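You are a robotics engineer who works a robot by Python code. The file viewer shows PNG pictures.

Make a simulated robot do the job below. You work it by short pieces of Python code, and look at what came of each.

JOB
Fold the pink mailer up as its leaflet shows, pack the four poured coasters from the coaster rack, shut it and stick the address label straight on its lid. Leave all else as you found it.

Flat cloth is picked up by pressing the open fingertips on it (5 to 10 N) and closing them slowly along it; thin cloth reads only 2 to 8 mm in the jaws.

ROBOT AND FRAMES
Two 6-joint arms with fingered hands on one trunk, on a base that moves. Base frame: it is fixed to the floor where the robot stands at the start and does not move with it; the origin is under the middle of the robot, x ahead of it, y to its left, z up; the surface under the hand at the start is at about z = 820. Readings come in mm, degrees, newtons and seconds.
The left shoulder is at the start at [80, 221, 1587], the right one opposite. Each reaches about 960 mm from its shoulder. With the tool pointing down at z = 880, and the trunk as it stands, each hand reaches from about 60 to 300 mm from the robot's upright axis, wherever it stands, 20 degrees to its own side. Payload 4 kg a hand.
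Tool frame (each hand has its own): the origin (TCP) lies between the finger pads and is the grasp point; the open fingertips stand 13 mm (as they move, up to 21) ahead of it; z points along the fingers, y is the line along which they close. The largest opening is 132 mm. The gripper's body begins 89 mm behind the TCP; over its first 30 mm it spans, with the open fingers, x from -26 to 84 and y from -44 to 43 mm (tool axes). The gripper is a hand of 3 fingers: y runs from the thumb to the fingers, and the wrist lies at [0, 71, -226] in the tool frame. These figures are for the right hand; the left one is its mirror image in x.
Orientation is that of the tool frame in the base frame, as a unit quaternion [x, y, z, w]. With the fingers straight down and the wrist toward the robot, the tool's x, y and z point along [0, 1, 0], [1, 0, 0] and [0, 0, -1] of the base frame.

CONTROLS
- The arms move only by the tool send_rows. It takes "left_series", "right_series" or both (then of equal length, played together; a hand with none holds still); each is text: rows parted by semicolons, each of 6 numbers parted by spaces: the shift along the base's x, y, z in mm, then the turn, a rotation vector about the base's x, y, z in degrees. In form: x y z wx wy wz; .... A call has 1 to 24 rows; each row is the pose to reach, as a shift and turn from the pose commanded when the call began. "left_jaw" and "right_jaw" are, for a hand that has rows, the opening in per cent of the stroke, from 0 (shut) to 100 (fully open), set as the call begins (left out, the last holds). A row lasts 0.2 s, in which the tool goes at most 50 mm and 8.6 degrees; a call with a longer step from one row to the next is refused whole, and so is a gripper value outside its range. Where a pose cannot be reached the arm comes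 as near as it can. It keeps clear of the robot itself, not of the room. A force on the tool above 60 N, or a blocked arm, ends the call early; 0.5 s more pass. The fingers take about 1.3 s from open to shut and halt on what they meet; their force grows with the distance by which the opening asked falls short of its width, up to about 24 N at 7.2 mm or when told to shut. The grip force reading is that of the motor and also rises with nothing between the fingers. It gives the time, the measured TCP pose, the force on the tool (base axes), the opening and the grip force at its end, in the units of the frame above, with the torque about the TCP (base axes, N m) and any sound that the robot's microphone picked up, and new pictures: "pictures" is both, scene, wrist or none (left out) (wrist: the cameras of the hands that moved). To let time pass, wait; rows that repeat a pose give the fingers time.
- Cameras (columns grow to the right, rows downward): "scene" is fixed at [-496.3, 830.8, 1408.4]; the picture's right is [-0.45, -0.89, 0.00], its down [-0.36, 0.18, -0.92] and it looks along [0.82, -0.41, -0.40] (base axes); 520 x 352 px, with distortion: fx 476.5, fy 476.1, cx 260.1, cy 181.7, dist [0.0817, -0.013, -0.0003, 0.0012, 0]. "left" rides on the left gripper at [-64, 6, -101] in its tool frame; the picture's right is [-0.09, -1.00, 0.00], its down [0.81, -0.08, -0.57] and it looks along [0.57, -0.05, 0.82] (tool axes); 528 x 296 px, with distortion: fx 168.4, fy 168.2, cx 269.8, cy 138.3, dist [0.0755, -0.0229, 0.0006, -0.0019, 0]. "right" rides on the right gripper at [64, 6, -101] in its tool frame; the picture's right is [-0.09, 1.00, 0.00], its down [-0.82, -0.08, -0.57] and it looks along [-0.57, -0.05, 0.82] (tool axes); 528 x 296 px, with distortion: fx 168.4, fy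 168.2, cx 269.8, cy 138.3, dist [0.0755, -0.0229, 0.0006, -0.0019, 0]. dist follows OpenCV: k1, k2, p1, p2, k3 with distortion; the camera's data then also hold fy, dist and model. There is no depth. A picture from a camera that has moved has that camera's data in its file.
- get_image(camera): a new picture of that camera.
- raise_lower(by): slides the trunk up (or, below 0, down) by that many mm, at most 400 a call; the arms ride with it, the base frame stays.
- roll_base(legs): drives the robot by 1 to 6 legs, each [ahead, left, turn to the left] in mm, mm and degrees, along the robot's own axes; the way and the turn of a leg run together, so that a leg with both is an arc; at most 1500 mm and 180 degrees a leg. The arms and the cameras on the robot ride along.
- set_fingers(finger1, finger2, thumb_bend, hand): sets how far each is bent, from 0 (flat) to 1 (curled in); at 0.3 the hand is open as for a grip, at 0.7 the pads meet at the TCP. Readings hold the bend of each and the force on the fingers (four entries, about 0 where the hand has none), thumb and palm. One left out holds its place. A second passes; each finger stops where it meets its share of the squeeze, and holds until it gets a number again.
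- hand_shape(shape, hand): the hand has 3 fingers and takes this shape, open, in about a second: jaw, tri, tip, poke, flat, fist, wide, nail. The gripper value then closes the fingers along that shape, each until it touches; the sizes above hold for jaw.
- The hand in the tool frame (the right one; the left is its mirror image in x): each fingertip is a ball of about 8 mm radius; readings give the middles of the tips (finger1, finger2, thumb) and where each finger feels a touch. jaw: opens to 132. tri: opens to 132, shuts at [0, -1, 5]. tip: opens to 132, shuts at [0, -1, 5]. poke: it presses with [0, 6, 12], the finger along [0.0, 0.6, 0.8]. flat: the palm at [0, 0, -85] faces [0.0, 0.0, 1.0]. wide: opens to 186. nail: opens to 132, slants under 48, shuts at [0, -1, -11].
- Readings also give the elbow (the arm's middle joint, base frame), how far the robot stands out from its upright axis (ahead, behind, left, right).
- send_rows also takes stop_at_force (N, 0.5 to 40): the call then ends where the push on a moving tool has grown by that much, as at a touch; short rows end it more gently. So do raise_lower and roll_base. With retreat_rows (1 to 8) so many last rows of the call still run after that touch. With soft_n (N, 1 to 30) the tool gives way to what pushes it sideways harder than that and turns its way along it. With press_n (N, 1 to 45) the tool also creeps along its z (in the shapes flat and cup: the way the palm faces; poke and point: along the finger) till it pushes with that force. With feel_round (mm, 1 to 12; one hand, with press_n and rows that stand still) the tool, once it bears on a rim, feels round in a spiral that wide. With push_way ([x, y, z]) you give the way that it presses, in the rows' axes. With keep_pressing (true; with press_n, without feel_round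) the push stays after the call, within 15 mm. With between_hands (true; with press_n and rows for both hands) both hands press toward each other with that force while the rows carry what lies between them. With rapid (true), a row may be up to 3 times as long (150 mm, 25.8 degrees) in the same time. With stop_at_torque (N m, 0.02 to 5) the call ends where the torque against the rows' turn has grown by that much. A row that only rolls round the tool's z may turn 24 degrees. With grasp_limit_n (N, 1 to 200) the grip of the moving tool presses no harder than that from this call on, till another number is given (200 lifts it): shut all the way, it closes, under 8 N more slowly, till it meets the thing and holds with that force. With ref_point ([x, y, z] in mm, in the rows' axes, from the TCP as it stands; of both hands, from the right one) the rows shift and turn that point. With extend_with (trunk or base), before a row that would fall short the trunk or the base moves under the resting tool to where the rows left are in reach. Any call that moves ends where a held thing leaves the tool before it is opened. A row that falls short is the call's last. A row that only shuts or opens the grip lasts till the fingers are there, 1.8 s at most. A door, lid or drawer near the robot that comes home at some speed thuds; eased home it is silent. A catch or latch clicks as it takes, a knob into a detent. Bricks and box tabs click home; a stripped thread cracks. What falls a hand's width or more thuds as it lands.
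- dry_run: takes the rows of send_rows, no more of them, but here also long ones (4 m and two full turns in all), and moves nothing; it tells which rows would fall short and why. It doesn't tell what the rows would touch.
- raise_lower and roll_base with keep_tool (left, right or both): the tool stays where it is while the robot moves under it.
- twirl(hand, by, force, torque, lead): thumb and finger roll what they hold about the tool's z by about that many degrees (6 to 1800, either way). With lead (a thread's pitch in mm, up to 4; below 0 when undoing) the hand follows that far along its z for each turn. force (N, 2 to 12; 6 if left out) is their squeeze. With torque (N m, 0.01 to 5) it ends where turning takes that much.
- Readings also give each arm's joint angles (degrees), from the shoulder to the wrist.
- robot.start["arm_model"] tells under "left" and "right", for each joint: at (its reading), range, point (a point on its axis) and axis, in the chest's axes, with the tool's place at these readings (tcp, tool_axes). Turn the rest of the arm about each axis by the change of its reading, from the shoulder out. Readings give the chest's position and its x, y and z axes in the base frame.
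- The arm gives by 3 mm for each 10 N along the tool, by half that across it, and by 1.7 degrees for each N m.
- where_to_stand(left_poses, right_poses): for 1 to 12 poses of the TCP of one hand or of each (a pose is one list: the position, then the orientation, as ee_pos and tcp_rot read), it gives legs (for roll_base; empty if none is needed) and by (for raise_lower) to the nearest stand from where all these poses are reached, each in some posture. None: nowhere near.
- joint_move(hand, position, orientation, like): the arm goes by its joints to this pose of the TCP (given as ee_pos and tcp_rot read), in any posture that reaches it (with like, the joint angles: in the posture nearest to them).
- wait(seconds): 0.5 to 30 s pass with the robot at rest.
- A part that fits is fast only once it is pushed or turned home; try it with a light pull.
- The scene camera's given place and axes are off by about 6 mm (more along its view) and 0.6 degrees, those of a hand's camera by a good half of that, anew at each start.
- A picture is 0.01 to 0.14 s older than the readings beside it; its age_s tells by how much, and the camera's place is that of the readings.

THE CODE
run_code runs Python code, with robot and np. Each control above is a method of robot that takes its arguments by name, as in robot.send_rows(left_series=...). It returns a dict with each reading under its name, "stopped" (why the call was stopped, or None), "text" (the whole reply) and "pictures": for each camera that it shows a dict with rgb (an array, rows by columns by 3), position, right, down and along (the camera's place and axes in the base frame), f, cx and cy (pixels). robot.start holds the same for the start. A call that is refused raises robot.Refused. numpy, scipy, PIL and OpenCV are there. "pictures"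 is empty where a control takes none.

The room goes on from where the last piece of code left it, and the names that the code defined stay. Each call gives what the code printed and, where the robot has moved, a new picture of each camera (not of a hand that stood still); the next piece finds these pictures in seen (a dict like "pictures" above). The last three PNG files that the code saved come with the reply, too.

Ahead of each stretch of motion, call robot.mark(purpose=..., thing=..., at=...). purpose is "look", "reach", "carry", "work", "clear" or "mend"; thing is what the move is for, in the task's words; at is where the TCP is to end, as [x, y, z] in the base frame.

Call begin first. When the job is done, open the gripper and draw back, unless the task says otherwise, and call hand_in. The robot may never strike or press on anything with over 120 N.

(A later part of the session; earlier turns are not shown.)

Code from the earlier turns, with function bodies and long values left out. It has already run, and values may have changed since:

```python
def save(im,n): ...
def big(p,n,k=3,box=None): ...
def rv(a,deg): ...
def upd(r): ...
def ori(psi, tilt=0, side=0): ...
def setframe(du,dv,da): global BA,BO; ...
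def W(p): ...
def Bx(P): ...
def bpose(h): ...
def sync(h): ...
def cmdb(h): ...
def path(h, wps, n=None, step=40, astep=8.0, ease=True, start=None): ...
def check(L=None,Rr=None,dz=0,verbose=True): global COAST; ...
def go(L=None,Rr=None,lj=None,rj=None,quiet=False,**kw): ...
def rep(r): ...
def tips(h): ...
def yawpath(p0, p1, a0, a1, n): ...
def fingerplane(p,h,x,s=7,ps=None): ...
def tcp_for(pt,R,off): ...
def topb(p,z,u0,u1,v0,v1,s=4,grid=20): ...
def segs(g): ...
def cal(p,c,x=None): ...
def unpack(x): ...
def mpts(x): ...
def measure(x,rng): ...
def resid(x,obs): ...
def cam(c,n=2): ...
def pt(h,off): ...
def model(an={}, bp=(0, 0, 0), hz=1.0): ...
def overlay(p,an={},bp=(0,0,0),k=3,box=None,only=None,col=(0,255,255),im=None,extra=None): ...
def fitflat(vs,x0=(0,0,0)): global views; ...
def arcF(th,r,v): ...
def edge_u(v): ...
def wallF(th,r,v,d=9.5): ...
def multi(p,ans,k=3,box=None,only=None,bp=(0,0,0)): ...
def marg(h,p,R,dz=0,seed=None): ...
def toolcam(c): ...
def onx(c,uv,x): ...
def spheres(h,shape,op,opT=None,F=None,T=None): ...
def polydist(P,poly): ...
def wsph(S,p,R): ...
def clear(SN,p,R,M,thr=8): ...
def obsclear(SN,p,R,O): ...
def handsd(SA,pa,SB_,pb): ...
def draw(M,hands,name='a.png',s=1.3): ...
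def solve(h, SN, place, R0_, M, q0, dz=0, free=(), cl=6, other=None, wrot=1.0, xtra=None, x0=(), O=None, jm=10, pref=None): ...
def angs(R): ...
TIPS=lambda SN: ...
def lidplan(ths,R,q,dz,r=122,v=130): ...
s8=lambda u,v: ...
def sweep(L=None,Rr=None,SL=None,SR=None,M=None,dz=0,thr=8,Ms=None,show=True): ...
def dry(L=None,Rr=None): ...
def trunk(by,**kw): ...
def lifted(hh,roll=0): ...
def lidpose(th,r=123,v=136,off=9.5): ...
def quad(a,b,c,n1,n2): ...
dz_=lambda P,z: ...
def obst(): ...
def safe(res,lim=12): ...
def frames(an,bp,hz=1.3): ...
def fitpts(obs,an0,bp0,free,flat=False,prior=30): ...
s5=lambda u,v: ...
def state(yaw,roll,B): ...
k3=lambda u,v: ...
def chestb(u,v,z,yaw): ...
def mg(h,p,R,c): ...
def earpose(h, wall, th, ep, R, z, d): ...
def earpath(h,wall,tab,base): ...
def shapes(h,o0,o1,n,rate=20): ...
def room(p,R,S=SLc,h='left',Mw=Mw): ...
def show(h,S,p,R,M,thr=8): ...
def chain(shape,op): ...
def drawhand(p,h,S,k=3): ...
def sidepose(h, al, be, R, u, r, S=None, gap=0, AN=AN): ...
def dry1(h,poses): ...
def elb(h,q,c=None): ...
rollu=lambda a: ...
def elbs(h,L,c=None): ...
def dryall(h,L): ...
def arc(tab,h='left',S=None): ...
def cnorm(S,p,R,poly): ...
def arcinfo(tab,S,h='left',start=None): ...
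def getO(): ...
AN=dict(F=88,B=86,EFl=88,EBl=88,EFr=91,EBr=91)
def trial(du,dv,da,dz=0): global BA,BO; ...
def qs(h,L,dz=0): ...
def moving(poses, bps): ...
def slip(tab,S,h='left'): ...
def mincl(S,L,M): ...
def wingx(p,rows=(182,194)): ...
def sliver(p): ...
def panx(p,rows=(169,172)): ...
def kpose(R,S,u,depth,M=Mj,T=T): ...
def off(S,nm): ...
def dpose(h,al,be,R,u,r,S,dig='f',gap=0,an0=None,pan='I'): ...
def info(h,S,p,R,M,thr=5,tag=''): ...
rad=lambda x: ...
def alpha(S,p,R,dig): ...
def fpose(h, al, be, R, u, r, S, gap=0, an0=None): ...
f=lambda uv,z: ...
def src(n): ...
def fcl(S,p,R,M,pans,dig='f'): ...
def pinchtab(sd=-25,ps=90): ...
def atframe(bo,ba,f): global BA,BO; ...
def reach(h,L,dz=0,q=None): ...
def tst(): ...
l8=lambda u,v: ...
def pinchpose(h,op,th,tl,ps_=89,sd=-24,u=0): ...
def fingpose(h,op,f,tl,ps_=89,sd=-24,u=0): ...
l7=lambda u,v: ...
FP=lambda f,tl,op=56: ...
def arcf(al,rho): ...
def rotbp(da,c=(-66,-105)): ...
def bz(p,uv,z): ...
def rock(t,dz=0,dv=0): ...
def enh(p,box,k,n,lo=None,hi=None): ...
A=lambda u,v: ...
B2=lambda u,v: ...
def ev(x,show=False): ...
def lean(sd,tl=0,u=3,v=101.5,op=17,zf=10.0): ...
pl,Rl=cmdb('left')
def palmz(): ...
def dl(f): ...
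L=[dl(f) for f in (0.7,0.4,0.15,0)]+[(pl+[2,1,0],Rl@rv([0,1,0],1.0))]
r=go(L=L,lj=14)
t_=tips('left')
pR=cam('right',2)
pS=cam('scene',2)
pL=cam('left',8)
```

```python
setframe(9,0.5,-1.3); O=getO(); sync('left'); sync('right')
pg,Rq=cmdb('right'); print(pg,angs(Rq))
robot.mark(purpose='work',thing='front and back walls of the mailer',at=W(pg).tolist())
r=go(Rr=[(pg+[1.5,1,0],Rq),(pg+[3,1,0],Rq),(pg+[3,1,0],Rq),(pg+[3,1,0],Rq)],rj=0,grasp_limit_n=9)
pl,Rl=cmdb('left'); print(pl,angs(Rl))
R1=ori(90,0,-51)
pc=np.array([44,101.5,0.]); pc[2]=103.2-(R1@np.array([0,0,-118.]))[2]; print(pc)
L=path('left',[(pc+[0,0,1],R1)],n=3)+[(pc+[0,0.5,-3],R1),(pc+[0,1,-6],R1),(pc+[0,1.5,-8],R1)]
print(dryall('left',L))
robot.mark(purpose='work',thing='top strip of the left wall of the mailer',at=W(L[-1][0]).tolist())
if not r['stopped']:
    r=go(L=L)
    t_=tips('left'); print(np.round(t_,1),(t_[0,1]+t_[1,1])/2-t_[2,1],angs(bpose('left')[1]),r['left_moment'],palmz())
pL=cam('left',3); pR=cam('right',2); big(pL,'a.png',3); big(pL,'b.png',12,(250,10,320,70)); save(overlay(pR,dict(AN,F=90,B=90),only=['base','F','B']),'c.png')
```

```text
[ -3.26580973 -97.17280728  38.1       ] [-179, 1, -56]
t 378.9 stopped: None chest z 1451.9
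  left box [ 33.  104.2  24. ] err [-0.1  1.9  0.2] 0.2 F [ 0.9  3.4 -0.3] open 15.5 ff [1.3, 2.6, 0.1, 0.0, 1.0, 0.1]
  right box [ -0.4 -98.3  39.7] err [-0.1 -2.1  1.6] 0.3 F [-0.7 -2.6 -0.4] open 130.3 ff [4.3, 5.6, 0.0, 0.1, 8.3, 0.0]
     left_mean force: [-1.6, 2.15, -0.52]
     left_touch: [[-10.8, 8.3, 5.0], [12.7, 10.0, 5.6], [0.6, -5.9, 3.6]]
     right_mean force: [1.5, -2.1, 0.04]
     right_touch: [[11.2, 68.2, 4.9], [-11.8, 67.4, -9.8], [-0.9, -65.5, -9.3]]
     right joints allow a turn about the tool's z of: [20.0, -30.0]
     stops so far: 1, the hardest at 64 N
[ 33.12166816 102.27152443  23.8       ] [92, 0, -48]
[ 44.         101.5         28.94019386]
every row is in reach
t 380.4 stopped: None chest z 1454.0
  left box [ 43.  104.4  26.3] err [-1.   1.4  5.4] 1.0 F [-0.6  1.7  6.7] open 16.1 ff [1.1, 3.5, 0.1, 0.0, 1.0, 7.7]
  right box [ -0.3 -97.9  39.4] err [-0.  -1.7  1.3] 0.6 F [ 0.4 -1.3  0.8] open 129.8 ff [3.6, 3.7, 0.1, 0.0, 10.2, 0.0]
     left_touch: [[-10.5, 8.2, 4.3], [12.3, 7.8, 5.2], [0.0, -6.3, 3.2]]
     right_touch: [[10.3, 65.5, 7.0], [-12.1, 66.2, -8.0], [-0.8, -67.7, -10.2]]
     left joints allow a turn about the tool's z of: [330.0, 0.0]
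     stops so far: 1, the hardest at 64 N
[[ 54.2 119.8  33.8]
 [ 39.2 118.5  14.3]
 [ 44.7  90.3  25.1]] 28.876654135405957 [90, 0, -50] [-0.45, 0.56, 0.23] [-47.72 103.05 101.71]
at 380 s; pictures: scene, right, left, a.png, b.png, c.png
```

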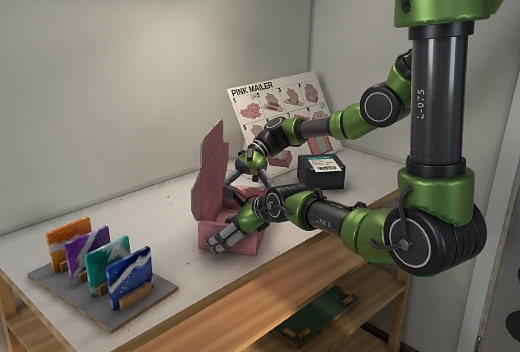

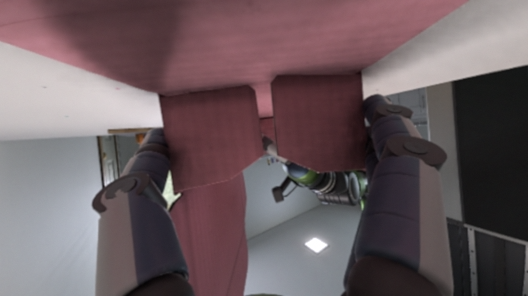

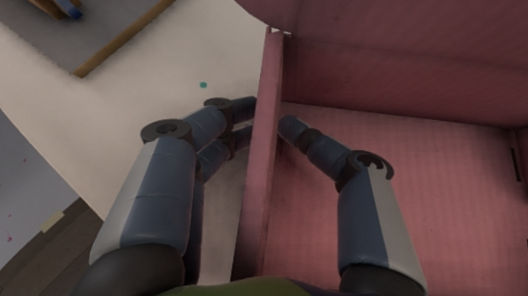

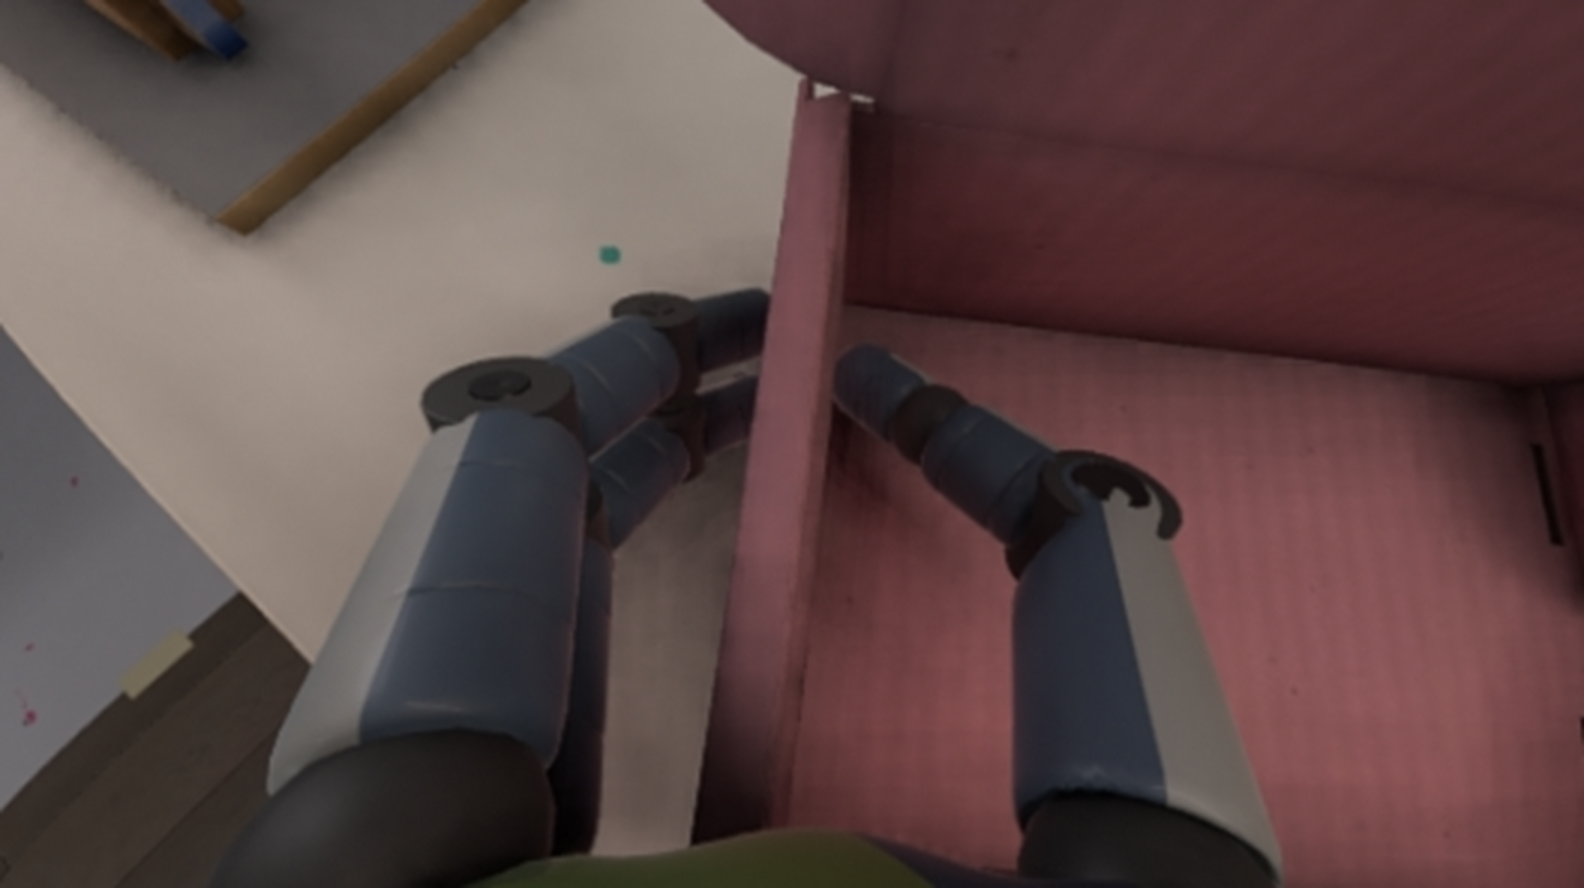

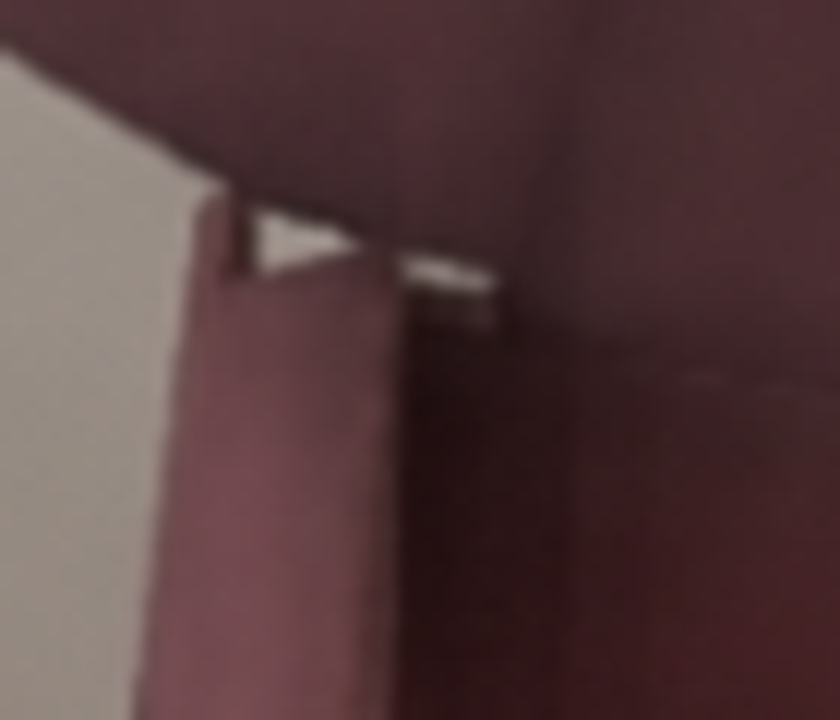

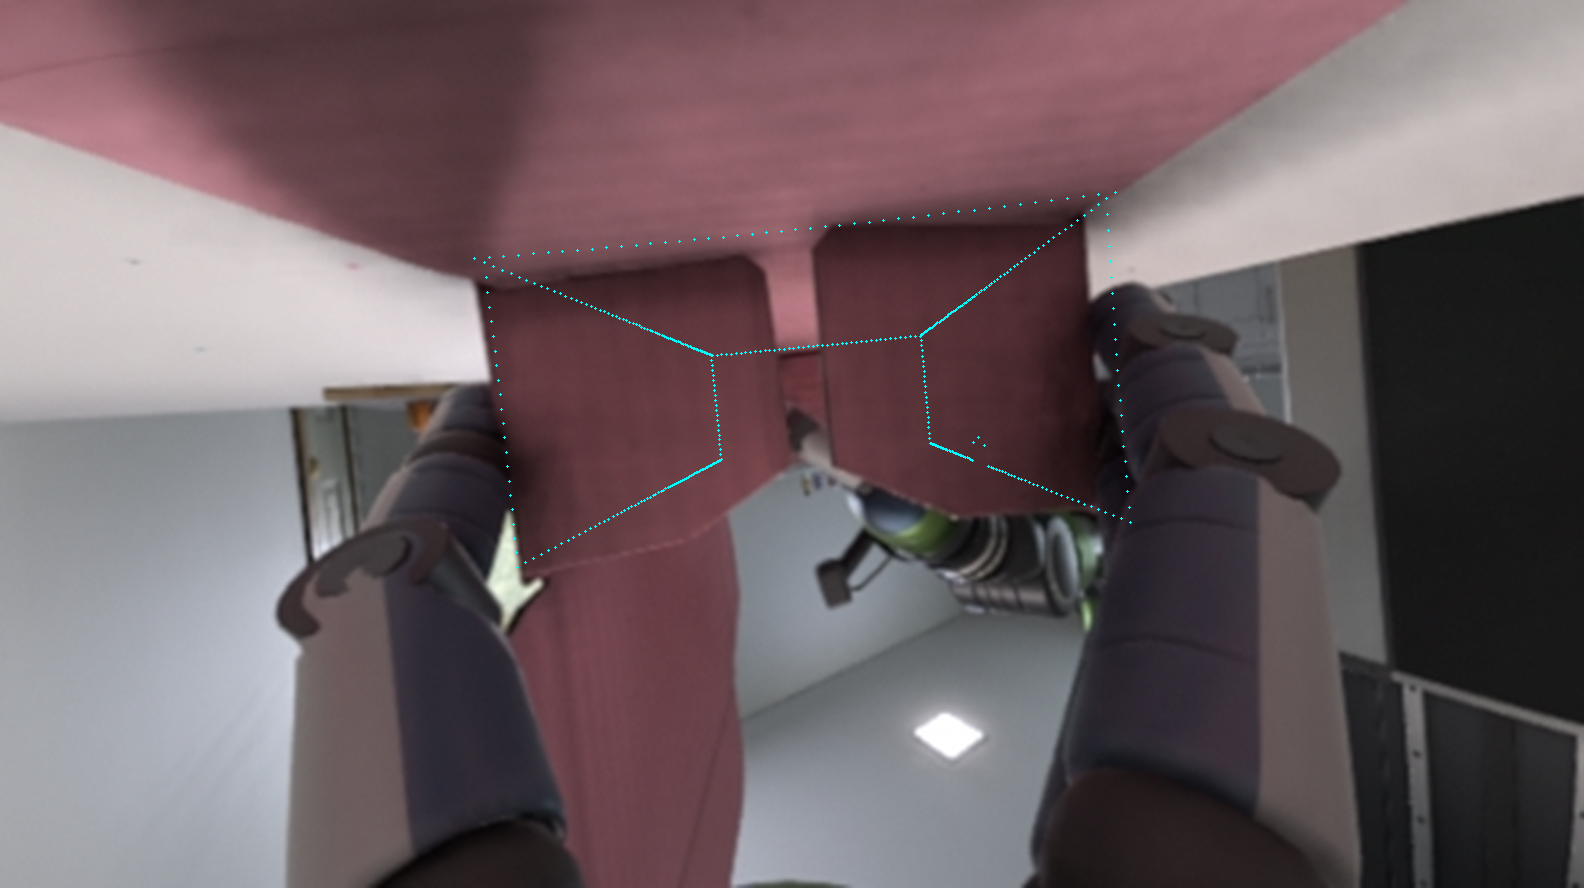

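```python
pl,Rl=cmdb('left')
L=[(pl+[0,1,-2],Rl),(pl+[0,1.5,-4],Rl)]
r=go(L=L); print(palmz(),r['left_moment'])
if not r['stopped']:
    robot.mark(purpose='work',thing='left inner wall of the mailer',at=W(pl).tolist())
    r=go(L=[L[-1]]*5,lj=0,grasp_limit_n=7.5)
    t_=tips('left'); print(np.round(t_,1),(t_[0,1]+t_[1,1])/2-t_[2,1],angs(bpose('left')[1]),r['left_moment'],palmz())
pL=cam('left',3); pR=cam('right',2); big(pL,'a.png',3); big(pL,'b.png',12,(250,10,320,70)); save(overlay(pR,dict(AN,F=90,B=90),only=['base','F','B']),'c.png')
```

```text
t 381.4 stopped: None chest z 1454.0
  left box [ 44.8 102.8  24.5] err [ 0.8 -1.7  7.6] 1.6 F [-0.   0.7 13.7] open 15.6 ff [0.8, 3.9, 0.0, 0.0, 1.3, 11.9]
  right box [ -0.1 -98.6  39.5] err [ 0.1 -2.5  1.4] 0.7 F [ 1.3 -1.8  0.3] open 130.6 ff [3.5, 2.9, 0.0, 0.1, 9.6, 0.1]
     left_touch: [[-11.5, 6.9, 4.3], [12.2, 7.5, 6.3], [-0.1, -6.7, 3.0]]
     right_touch: [[9.9, 67.3, 7.1], [-12.2, 68.1, -6.3], [-0.8, -65.9, -10.7]]
     left joints allow a turn about the tool's z of: [330.0, 0.0]
     stops so far: 1, the hardest at 64 N
[-44.96 101.6  101.04] [-0.84, 0.93, 0.32]
t 382.8 stopped: None chest z 1453.9
  left box [ 44.9 103.4  24.2] err [ 0.9 -1.1  7.3] 1.7 F [-0.6  0.3 12.8] open 13.7 ff [2.2, 4.4, 0.1, 0.1, 1.7, 13.1]
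  right box [ -0.3 -96.7  39. ] err [-0.  -0.5  0.9] 0.6 F [ 0.1 -3.6  0.8] open 131.1 ff [3.6, 3.1, 0.1, 0.0, 9.4, 0.0]
     left_mean force: [0.22, 0.21, 13.35]
     left_touch: [[-11.0, 7.2, 3.9], [11.9, 6.9, 5.3], [-0.8, -5.1, 2.6]]
     right_mean force: [2.92, -1.14, 1.18]
     right_touch: [[10.1, 68.0, 8.1], [-12.2, 67.8, -5.0], [-0.9, -66.5, -10.2]]
     left joints allow a turn about the tool's z of: [330.0, 0.0]
     stops so far: 1, the hardest at 64 N
[[ 56.2 116.1  30.5]
 [ 40.4 116.6  11.9]
 [ 46.6  90.2  23.4]] 26.13859225080718 [91, 0, -49] [-0.77, 1.0, 0.38] [-44.77 101.78 100.84]
at 383 s; pictures: scene, a.png, b.png, c.png
```

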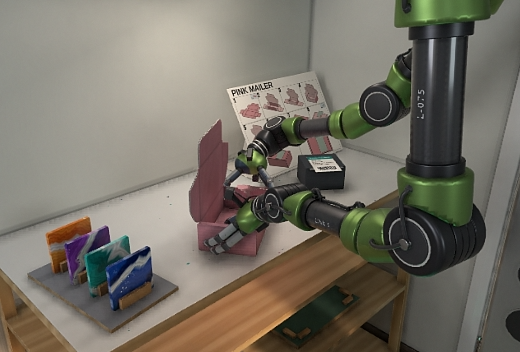

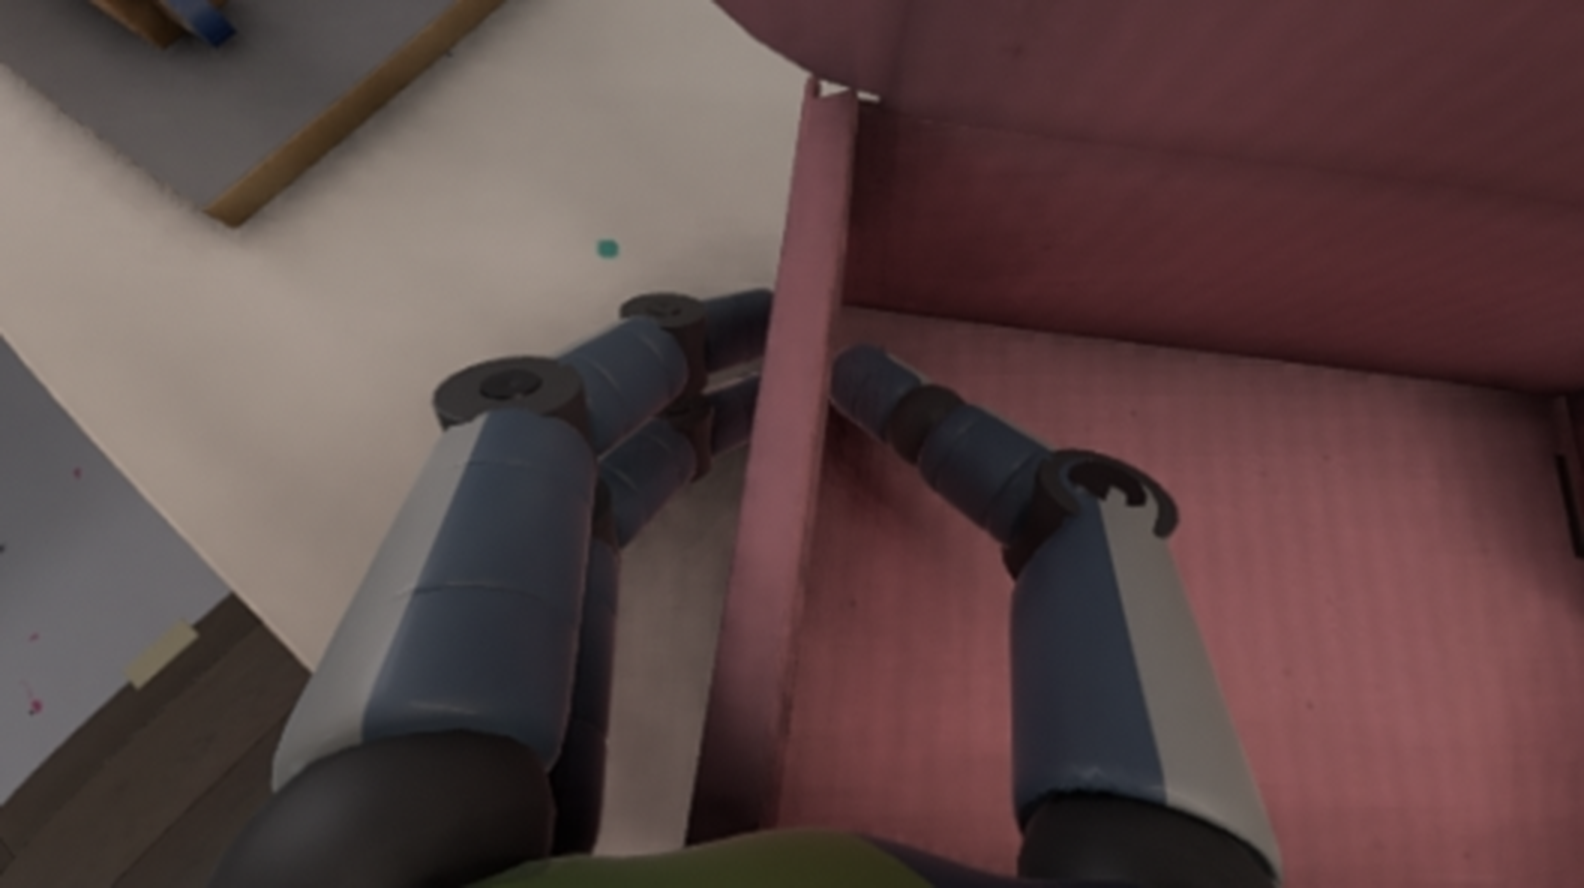

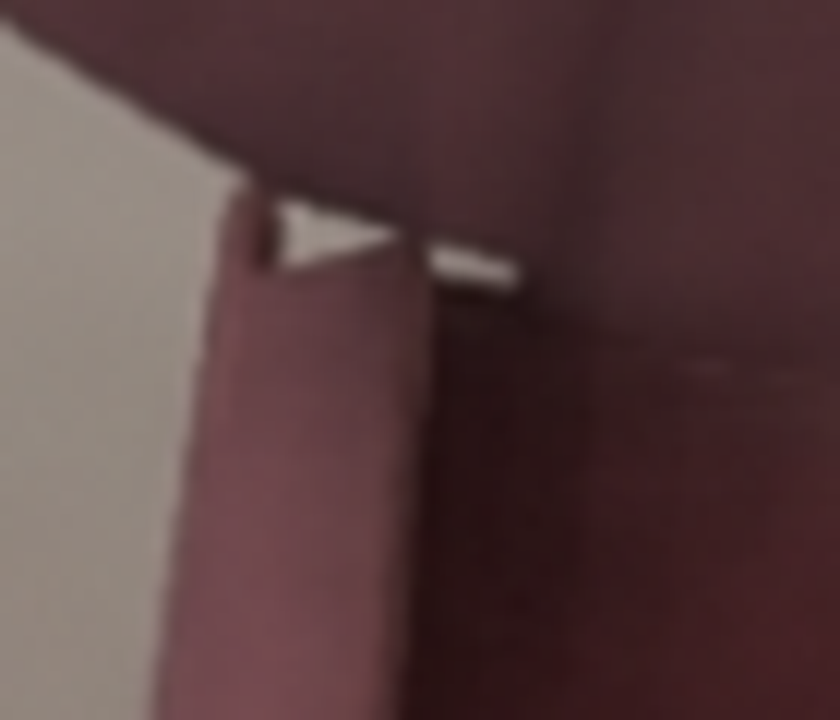

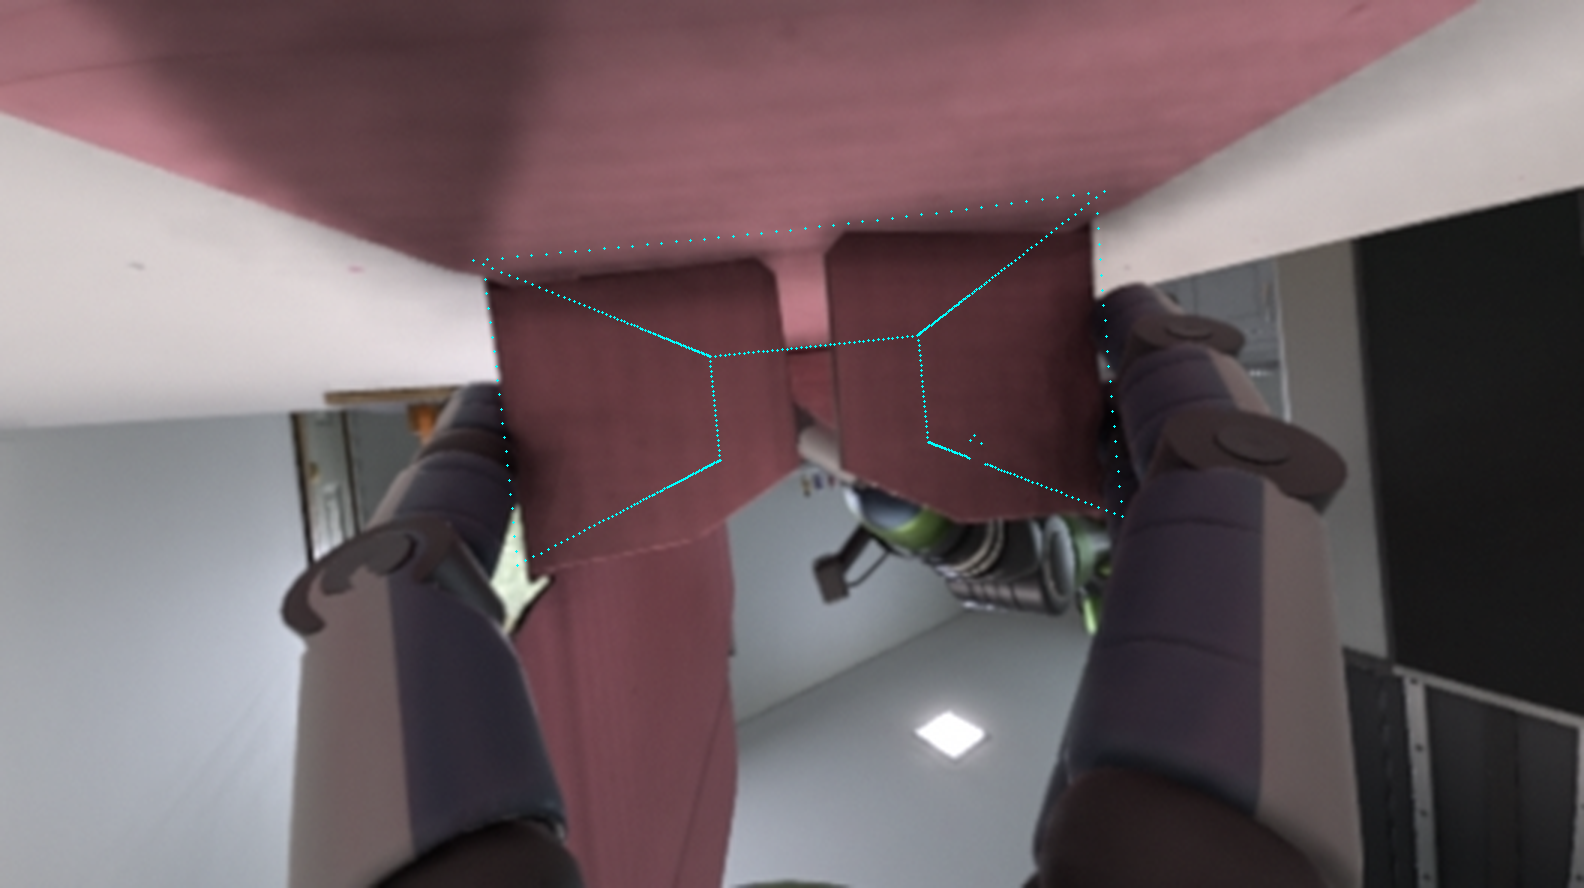

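```python
for i in range(2):
    r=upd(robot.wait(seconds=0.7)); rep(r)
    t_=tips('left'); print((t_[0,1]+t_[1,1])/2-t_[2,1],palmz())
pL=cam('left',3); big(pL,'a.png',3); big(pL,'b.png',12,(250,10,320,70))
```

```text
t 383.5 stopped: None chest z 1453.9
  left box [ 44.9 103.4  24.2] err [ 0.9 -1.1  7.3] 1.7 F [-0.6  0.  12.7] open 13.7 ff [2.2, 4.5, 0.0, 0.0, 1.6, 13.1]
  right box [ -0.3 -96.7  39. ] err [-0.  -0.5  0.9] 0.6 F [ 0.4 -2.9  1.7] open 131.1 ff [3.5, 3.1, 0.0, 0.0, 9.2, 0.0]
     left_mean force: [-0.1, 0.5, 13.4]
     left_touch: [[-10.9, 7.1, 4.0], [11.8, 6.7, 5.6], [0.1, -5.3, 2.6]]
     right_mean force: [2.81, -1.41, 1.42]
     right_touch: [[9.9, 67.9, 8.5], [-12.4, 68.1, -4.2], [-1.6, -66.1, -10.4]]
     stops so far: 1, the hardest at 64 N
26.13859225080718 [-44.77 101.78 100.84]
t 384.2 stopped: None chest z 1453.9
  left box [ 45.  103.4  24.1] err [ 1.  -1.1  7.2] 1.7 F [-0.3  0.  12.7] open 13.3 ff [2.3, 4.5, 0.0, 0.0, 1.7, 13.2]
  right box [ -0.4 -96.6  39. ] err [-0.1 -0.4  0.9] 0.6 F [ 1.1 -3.4  2. ] open 131.0 ff [3.9, 3.2, 0.0, 0.0, 9.2, 0.0]
     left_mean force: [-0.04, 0.58, 13.02]
     left_touch: [[-11.3, 7.3, 4.2], [11.3, 7.6, 4.8], [-0.1, -4.0, 2.9]]
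     right_mean force: [3.01, -1.45, 1.25]
     right_touch: [[10.3, 67.9, 8.3], [-12.0, 68.6, -4.8], [-1.0, -65.9, -9.7]]
     stops so far: 1, the hardest at 64 N
24.533294843529376 [-44.69 101.84 100.74]
at 384 s; pictures: scene, a.png, b.png
```

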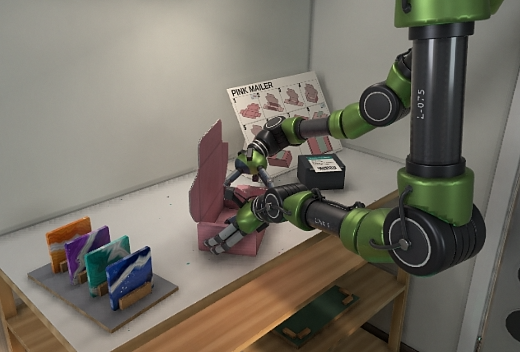

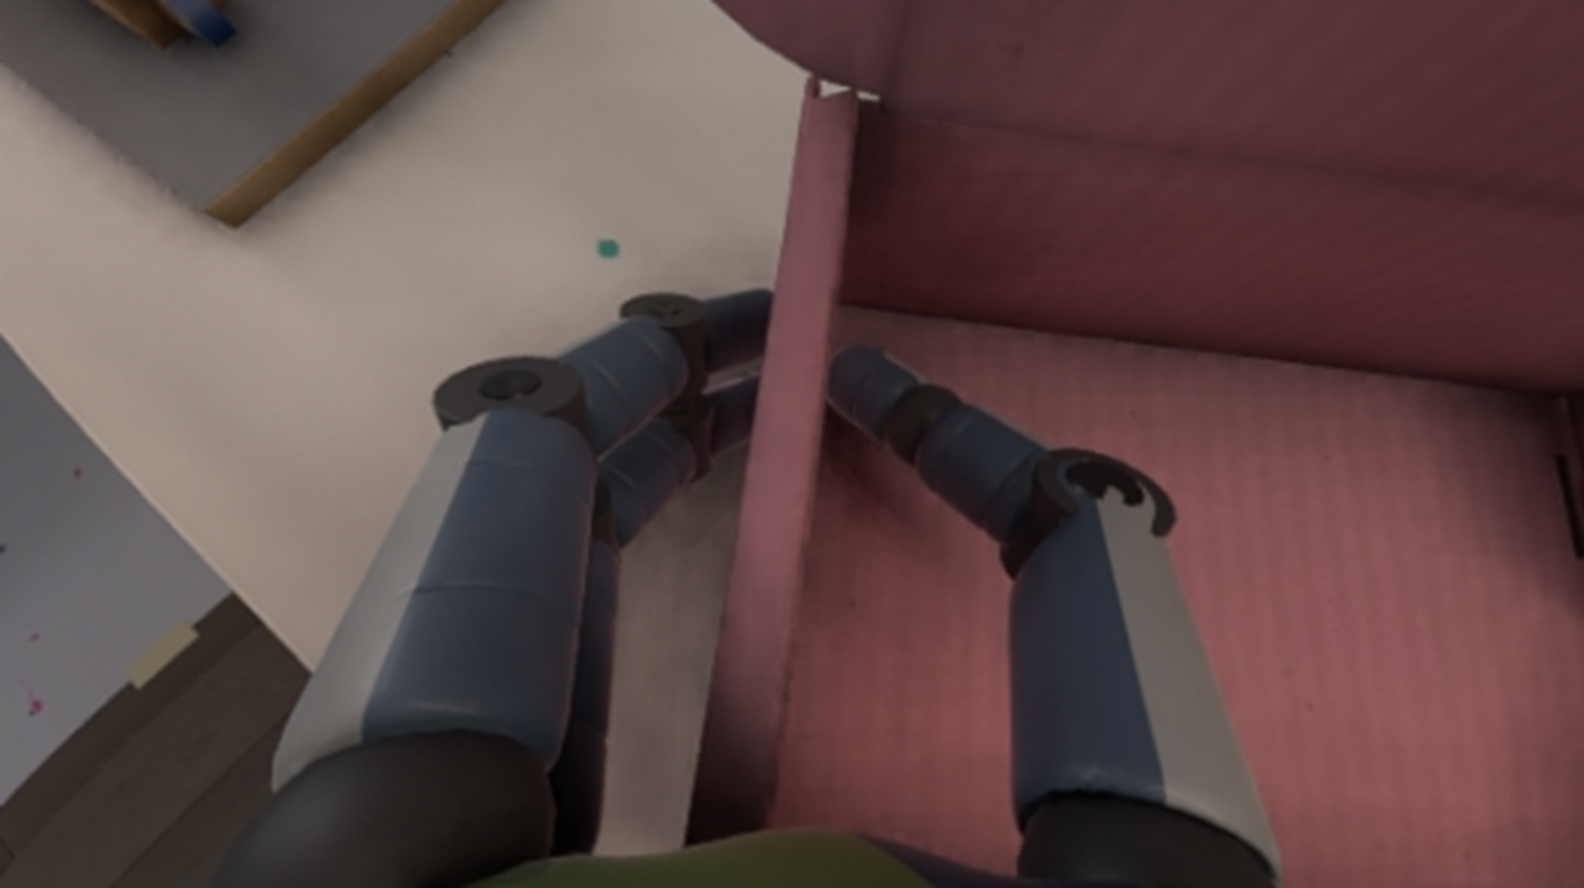

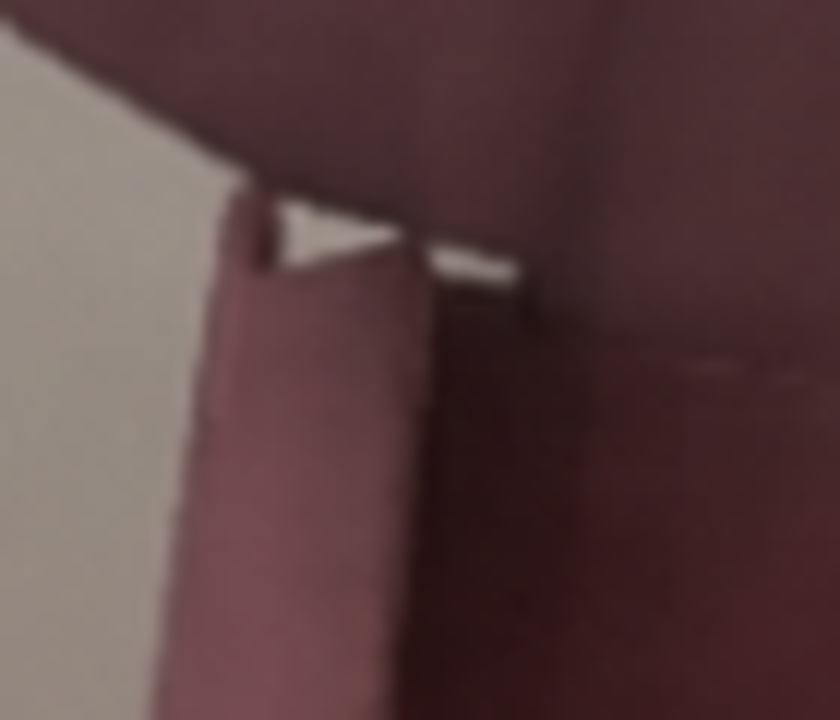

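```python
for i in range(3):
    r=upd(robot.wait(seconds=0.8)); rep(r)
    t_=tips('left'); print((t_[0,1]+t_[1,1])/2-t_[2,1],palmz())
pL=cam('left',3); big(pL,'a.png',3); big(pL,'b.png',12,(250,10,320,70))
```

```text
t 385.0 stopped: None chest z 1453.9
  left box [ 45.  103.4  24.1] err [ 1.  -1.1  7.2] 1.6 F [-0.3  1.9 13.2] open 13.2 ff [2.4, 4.1, 0.0, 0.1, 1.5, 12.8]
  right box [ -0.4 -96.6  39. ] err [-0.1 -0.4  0.9] 0.6 F [-1.5 -3.9  1.6] open 131.0 ff [3.8, 3.0, 0.0, 0.0, 9.1, 0.1]
     left_mean force: [0.15, 0.06, 13.05]
     left_touch: [[-11.0, 6.5, 4.2], [12.7, 7.3, 4.7], [0.0, -3.9, 2.5]]
     right_mean force: [2.94, -1.98, 1.45]
     right_touch: [[10.9, 67.0, 7.3], [-12.0, 68.0, -5.7], [-0.4, -66.2, -9.9]]
     stops so far: 1, the hardest at 64 N
24.49239939682127 [-44.93 101.7  100.45]
t 385.8 stopped: None chest z 1453.9
  left box [ 45.  103.5  24.1] err [ 1.  -1.   7.2] 1.8 F [-0.4  0.9 13.1] open 13.2 ff [2.4, 4.3, 0.1, 0.0, 1.6, 12.7]
  right box [ -0.4 -96.6  39. ] err [-0.1 -0.4  0.9] 0.7 F [-0.2 -3.9  1.3] open 131.0 ff [3.8, 3.0, 0.0, 0.0, 9.1, 0.1]
     left_mean force: [-0.29, 0.3, 13.31]
     left_touch: [[-11.0, 6.3, 3.4], [11.9, 7.4, 4.6], [-0.2, -3.2, 3.8]]
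     right_mean force: [2.61, -1.73, 1.59]
     right_touch: [[9.9, 68.5, 8.0], [-12.0, 68.5, -4.1], [-1.2, -65.4, -10.4]]
     stops so far: 1, the hardest at 64 N
24.49193773367466 [-44.62 101.82 100.88]
t 386.6 stopped: None chest z 1453.9
  left box [ 44.9 103.5  24.1] err [ 0.9 -1.   7.2] 1.7 F [-0.3  0.6 12.5] open 13.2 ff [2.5, 4.3, 0.0, 0.0, 1.6, 12.5]
  right box [ -0.5 -96.8  39. ] err [-0.2 -0.6  0.9] 0.6 F [ 0.2 -3.8  0.8] open 131.2 ff [4.1, 2.9, 0.1, 0.1, 8.9, 0.0]
     left_mean force: [0.05, 0.76, 12.92]
     left_touch: [[-11.5, 6.5, 4.4], [11.6, 7.9, 4.8], [0.1, -4.6, 3.6]]
     right_mean force: [2.78, -2.24, 1.12]
     right_touch: [[10.7, 67.9, 8.8], [-12.1, 68.1, -4.3], [-1.2, -65.3, -10.1]]
     stops so far: 1, the hardest at 64 N
24.493000767353564 [-44.92 101.76 100.63]
at 387 s; pictures: scene, a.png, b.png
```

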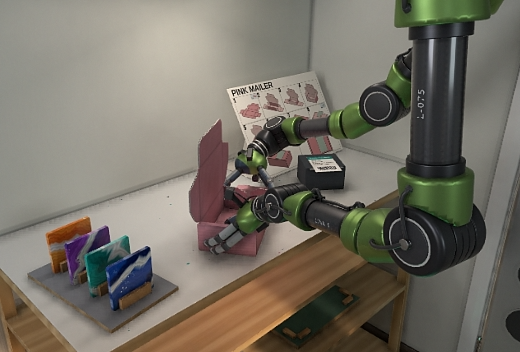

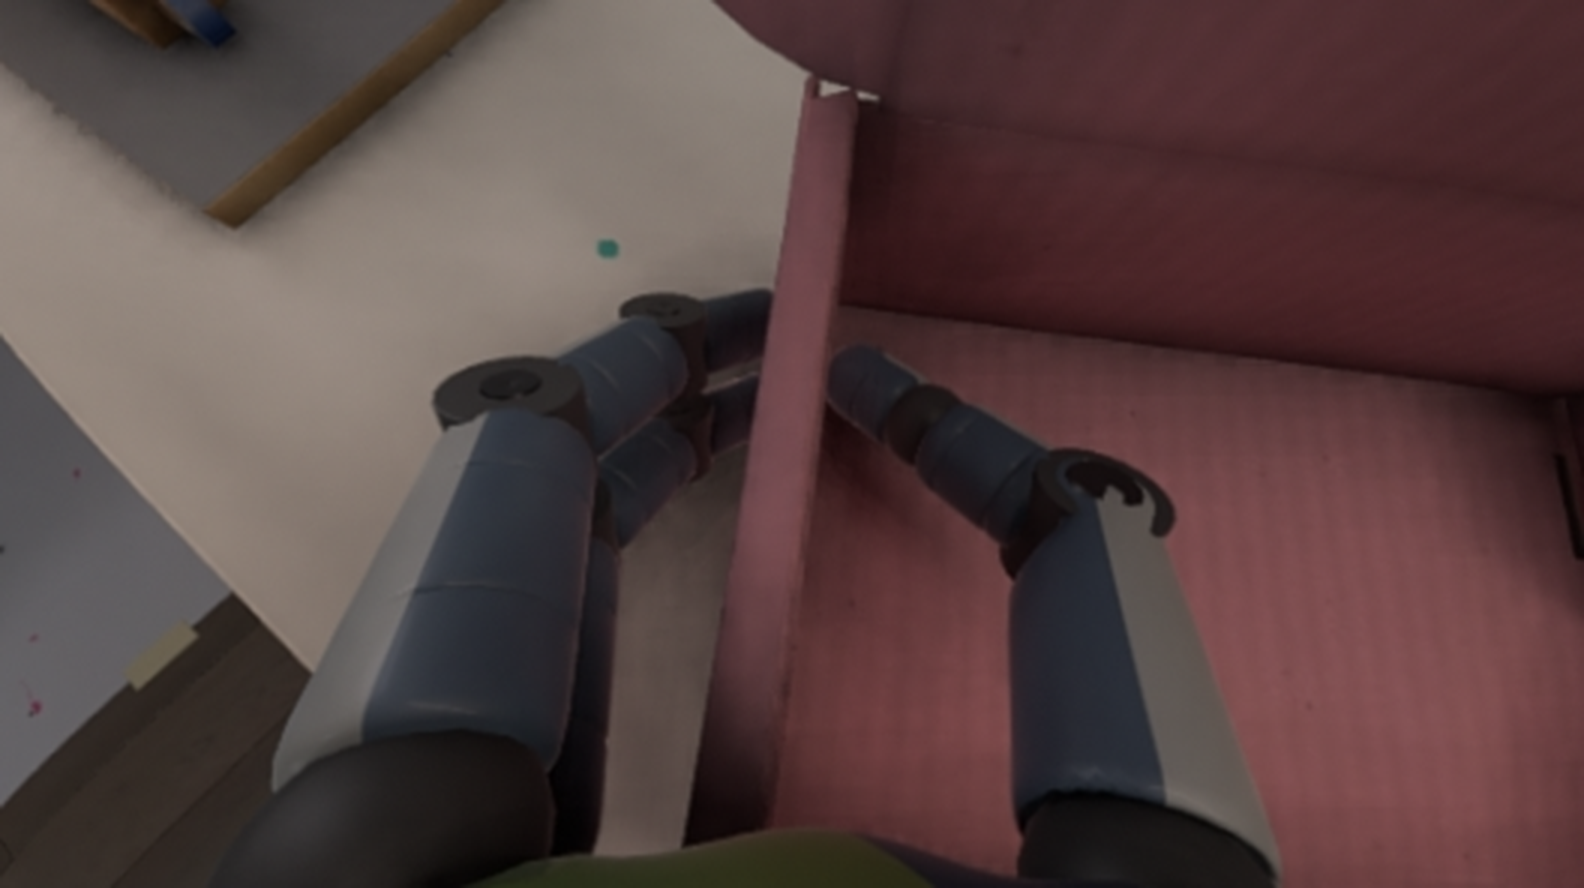

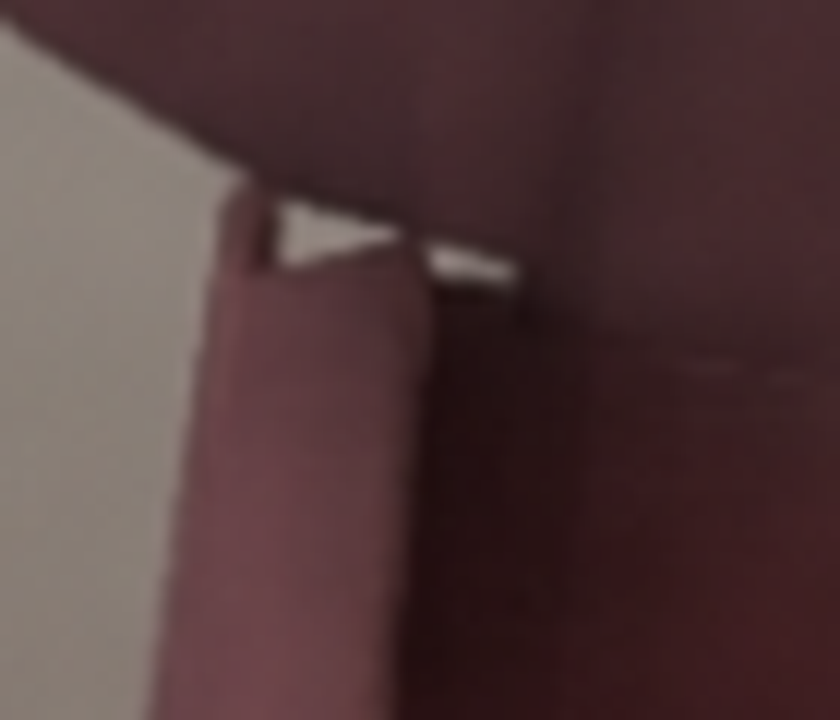

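```python
pl,Rl=cmdb('left')
r=go(L=[(pl+[0,1,0],Rl),(pl+[0,2,0],Rl),(pl+[0,2,0],Rl),(pl+[0,2,0],Rl)],lj=0,grasp_limit_n=12)
t_=tips('left'); print(np.round(t_,1),(t_[0,1]+t_[1,1])/2-t_[2,1],angs(bpose('left')[1]),r['left_moment'],palmz())
pL=cam('left',3); pS=cam('scene',3); big(pL,'a.png',3); big(pL,'b.png',12,(250,10,320,70)); big(pS,'c.png',9,(170,170,310,280))
```

```text
t 387.5 stopped: None chest z 1452.8
  left box [ 44.7 103.7  22.2] err [ 0.7 -2.8  5.3] 1.8 F [-0.5 -2.3 12.5] open 11.8 ff [3.8, 6.3, 0.0, 0.0, 5.9, 14.5]
  right box [ -0.6 -97.1  39.2] err [-0.3 -1.   1.1] 0.4 F [-0.4 -3.5  2. ] open 131.2 ff [3.9, 3.1, 0.0, 0.1, 8.1, 0.0]
     left_mean force: [2.25, -1.91, 12.12]
     left_touch: [[-10.4, 5.1, 4.1], [12.0, 5.9, 5.5], [0.8, -3.1, 2.2]]
     right_mean force: [2.52, -1.34, 2.13]
     right_touch: [[9.0, 67.6, 10.4], [-11.9, 68.7, -3.0], [-1.3, -64.3, -9.9]]
     left joints allow a turn about the tool's z of: [330.0, 0.0]
     stops so far: 1, the hardest at 64 N
[[ 55.3 115.6  29. ]
 [ 41.6 115.6   9.2]
 [ 45.9  93.7  21.2]] 21.872369141040537 [91, 1, -50] [-0.72, 1.07, 0.63] [-45.14 101.26  98.65]
at 388 s; pictures: scene, a.png, b.png, c.png
```

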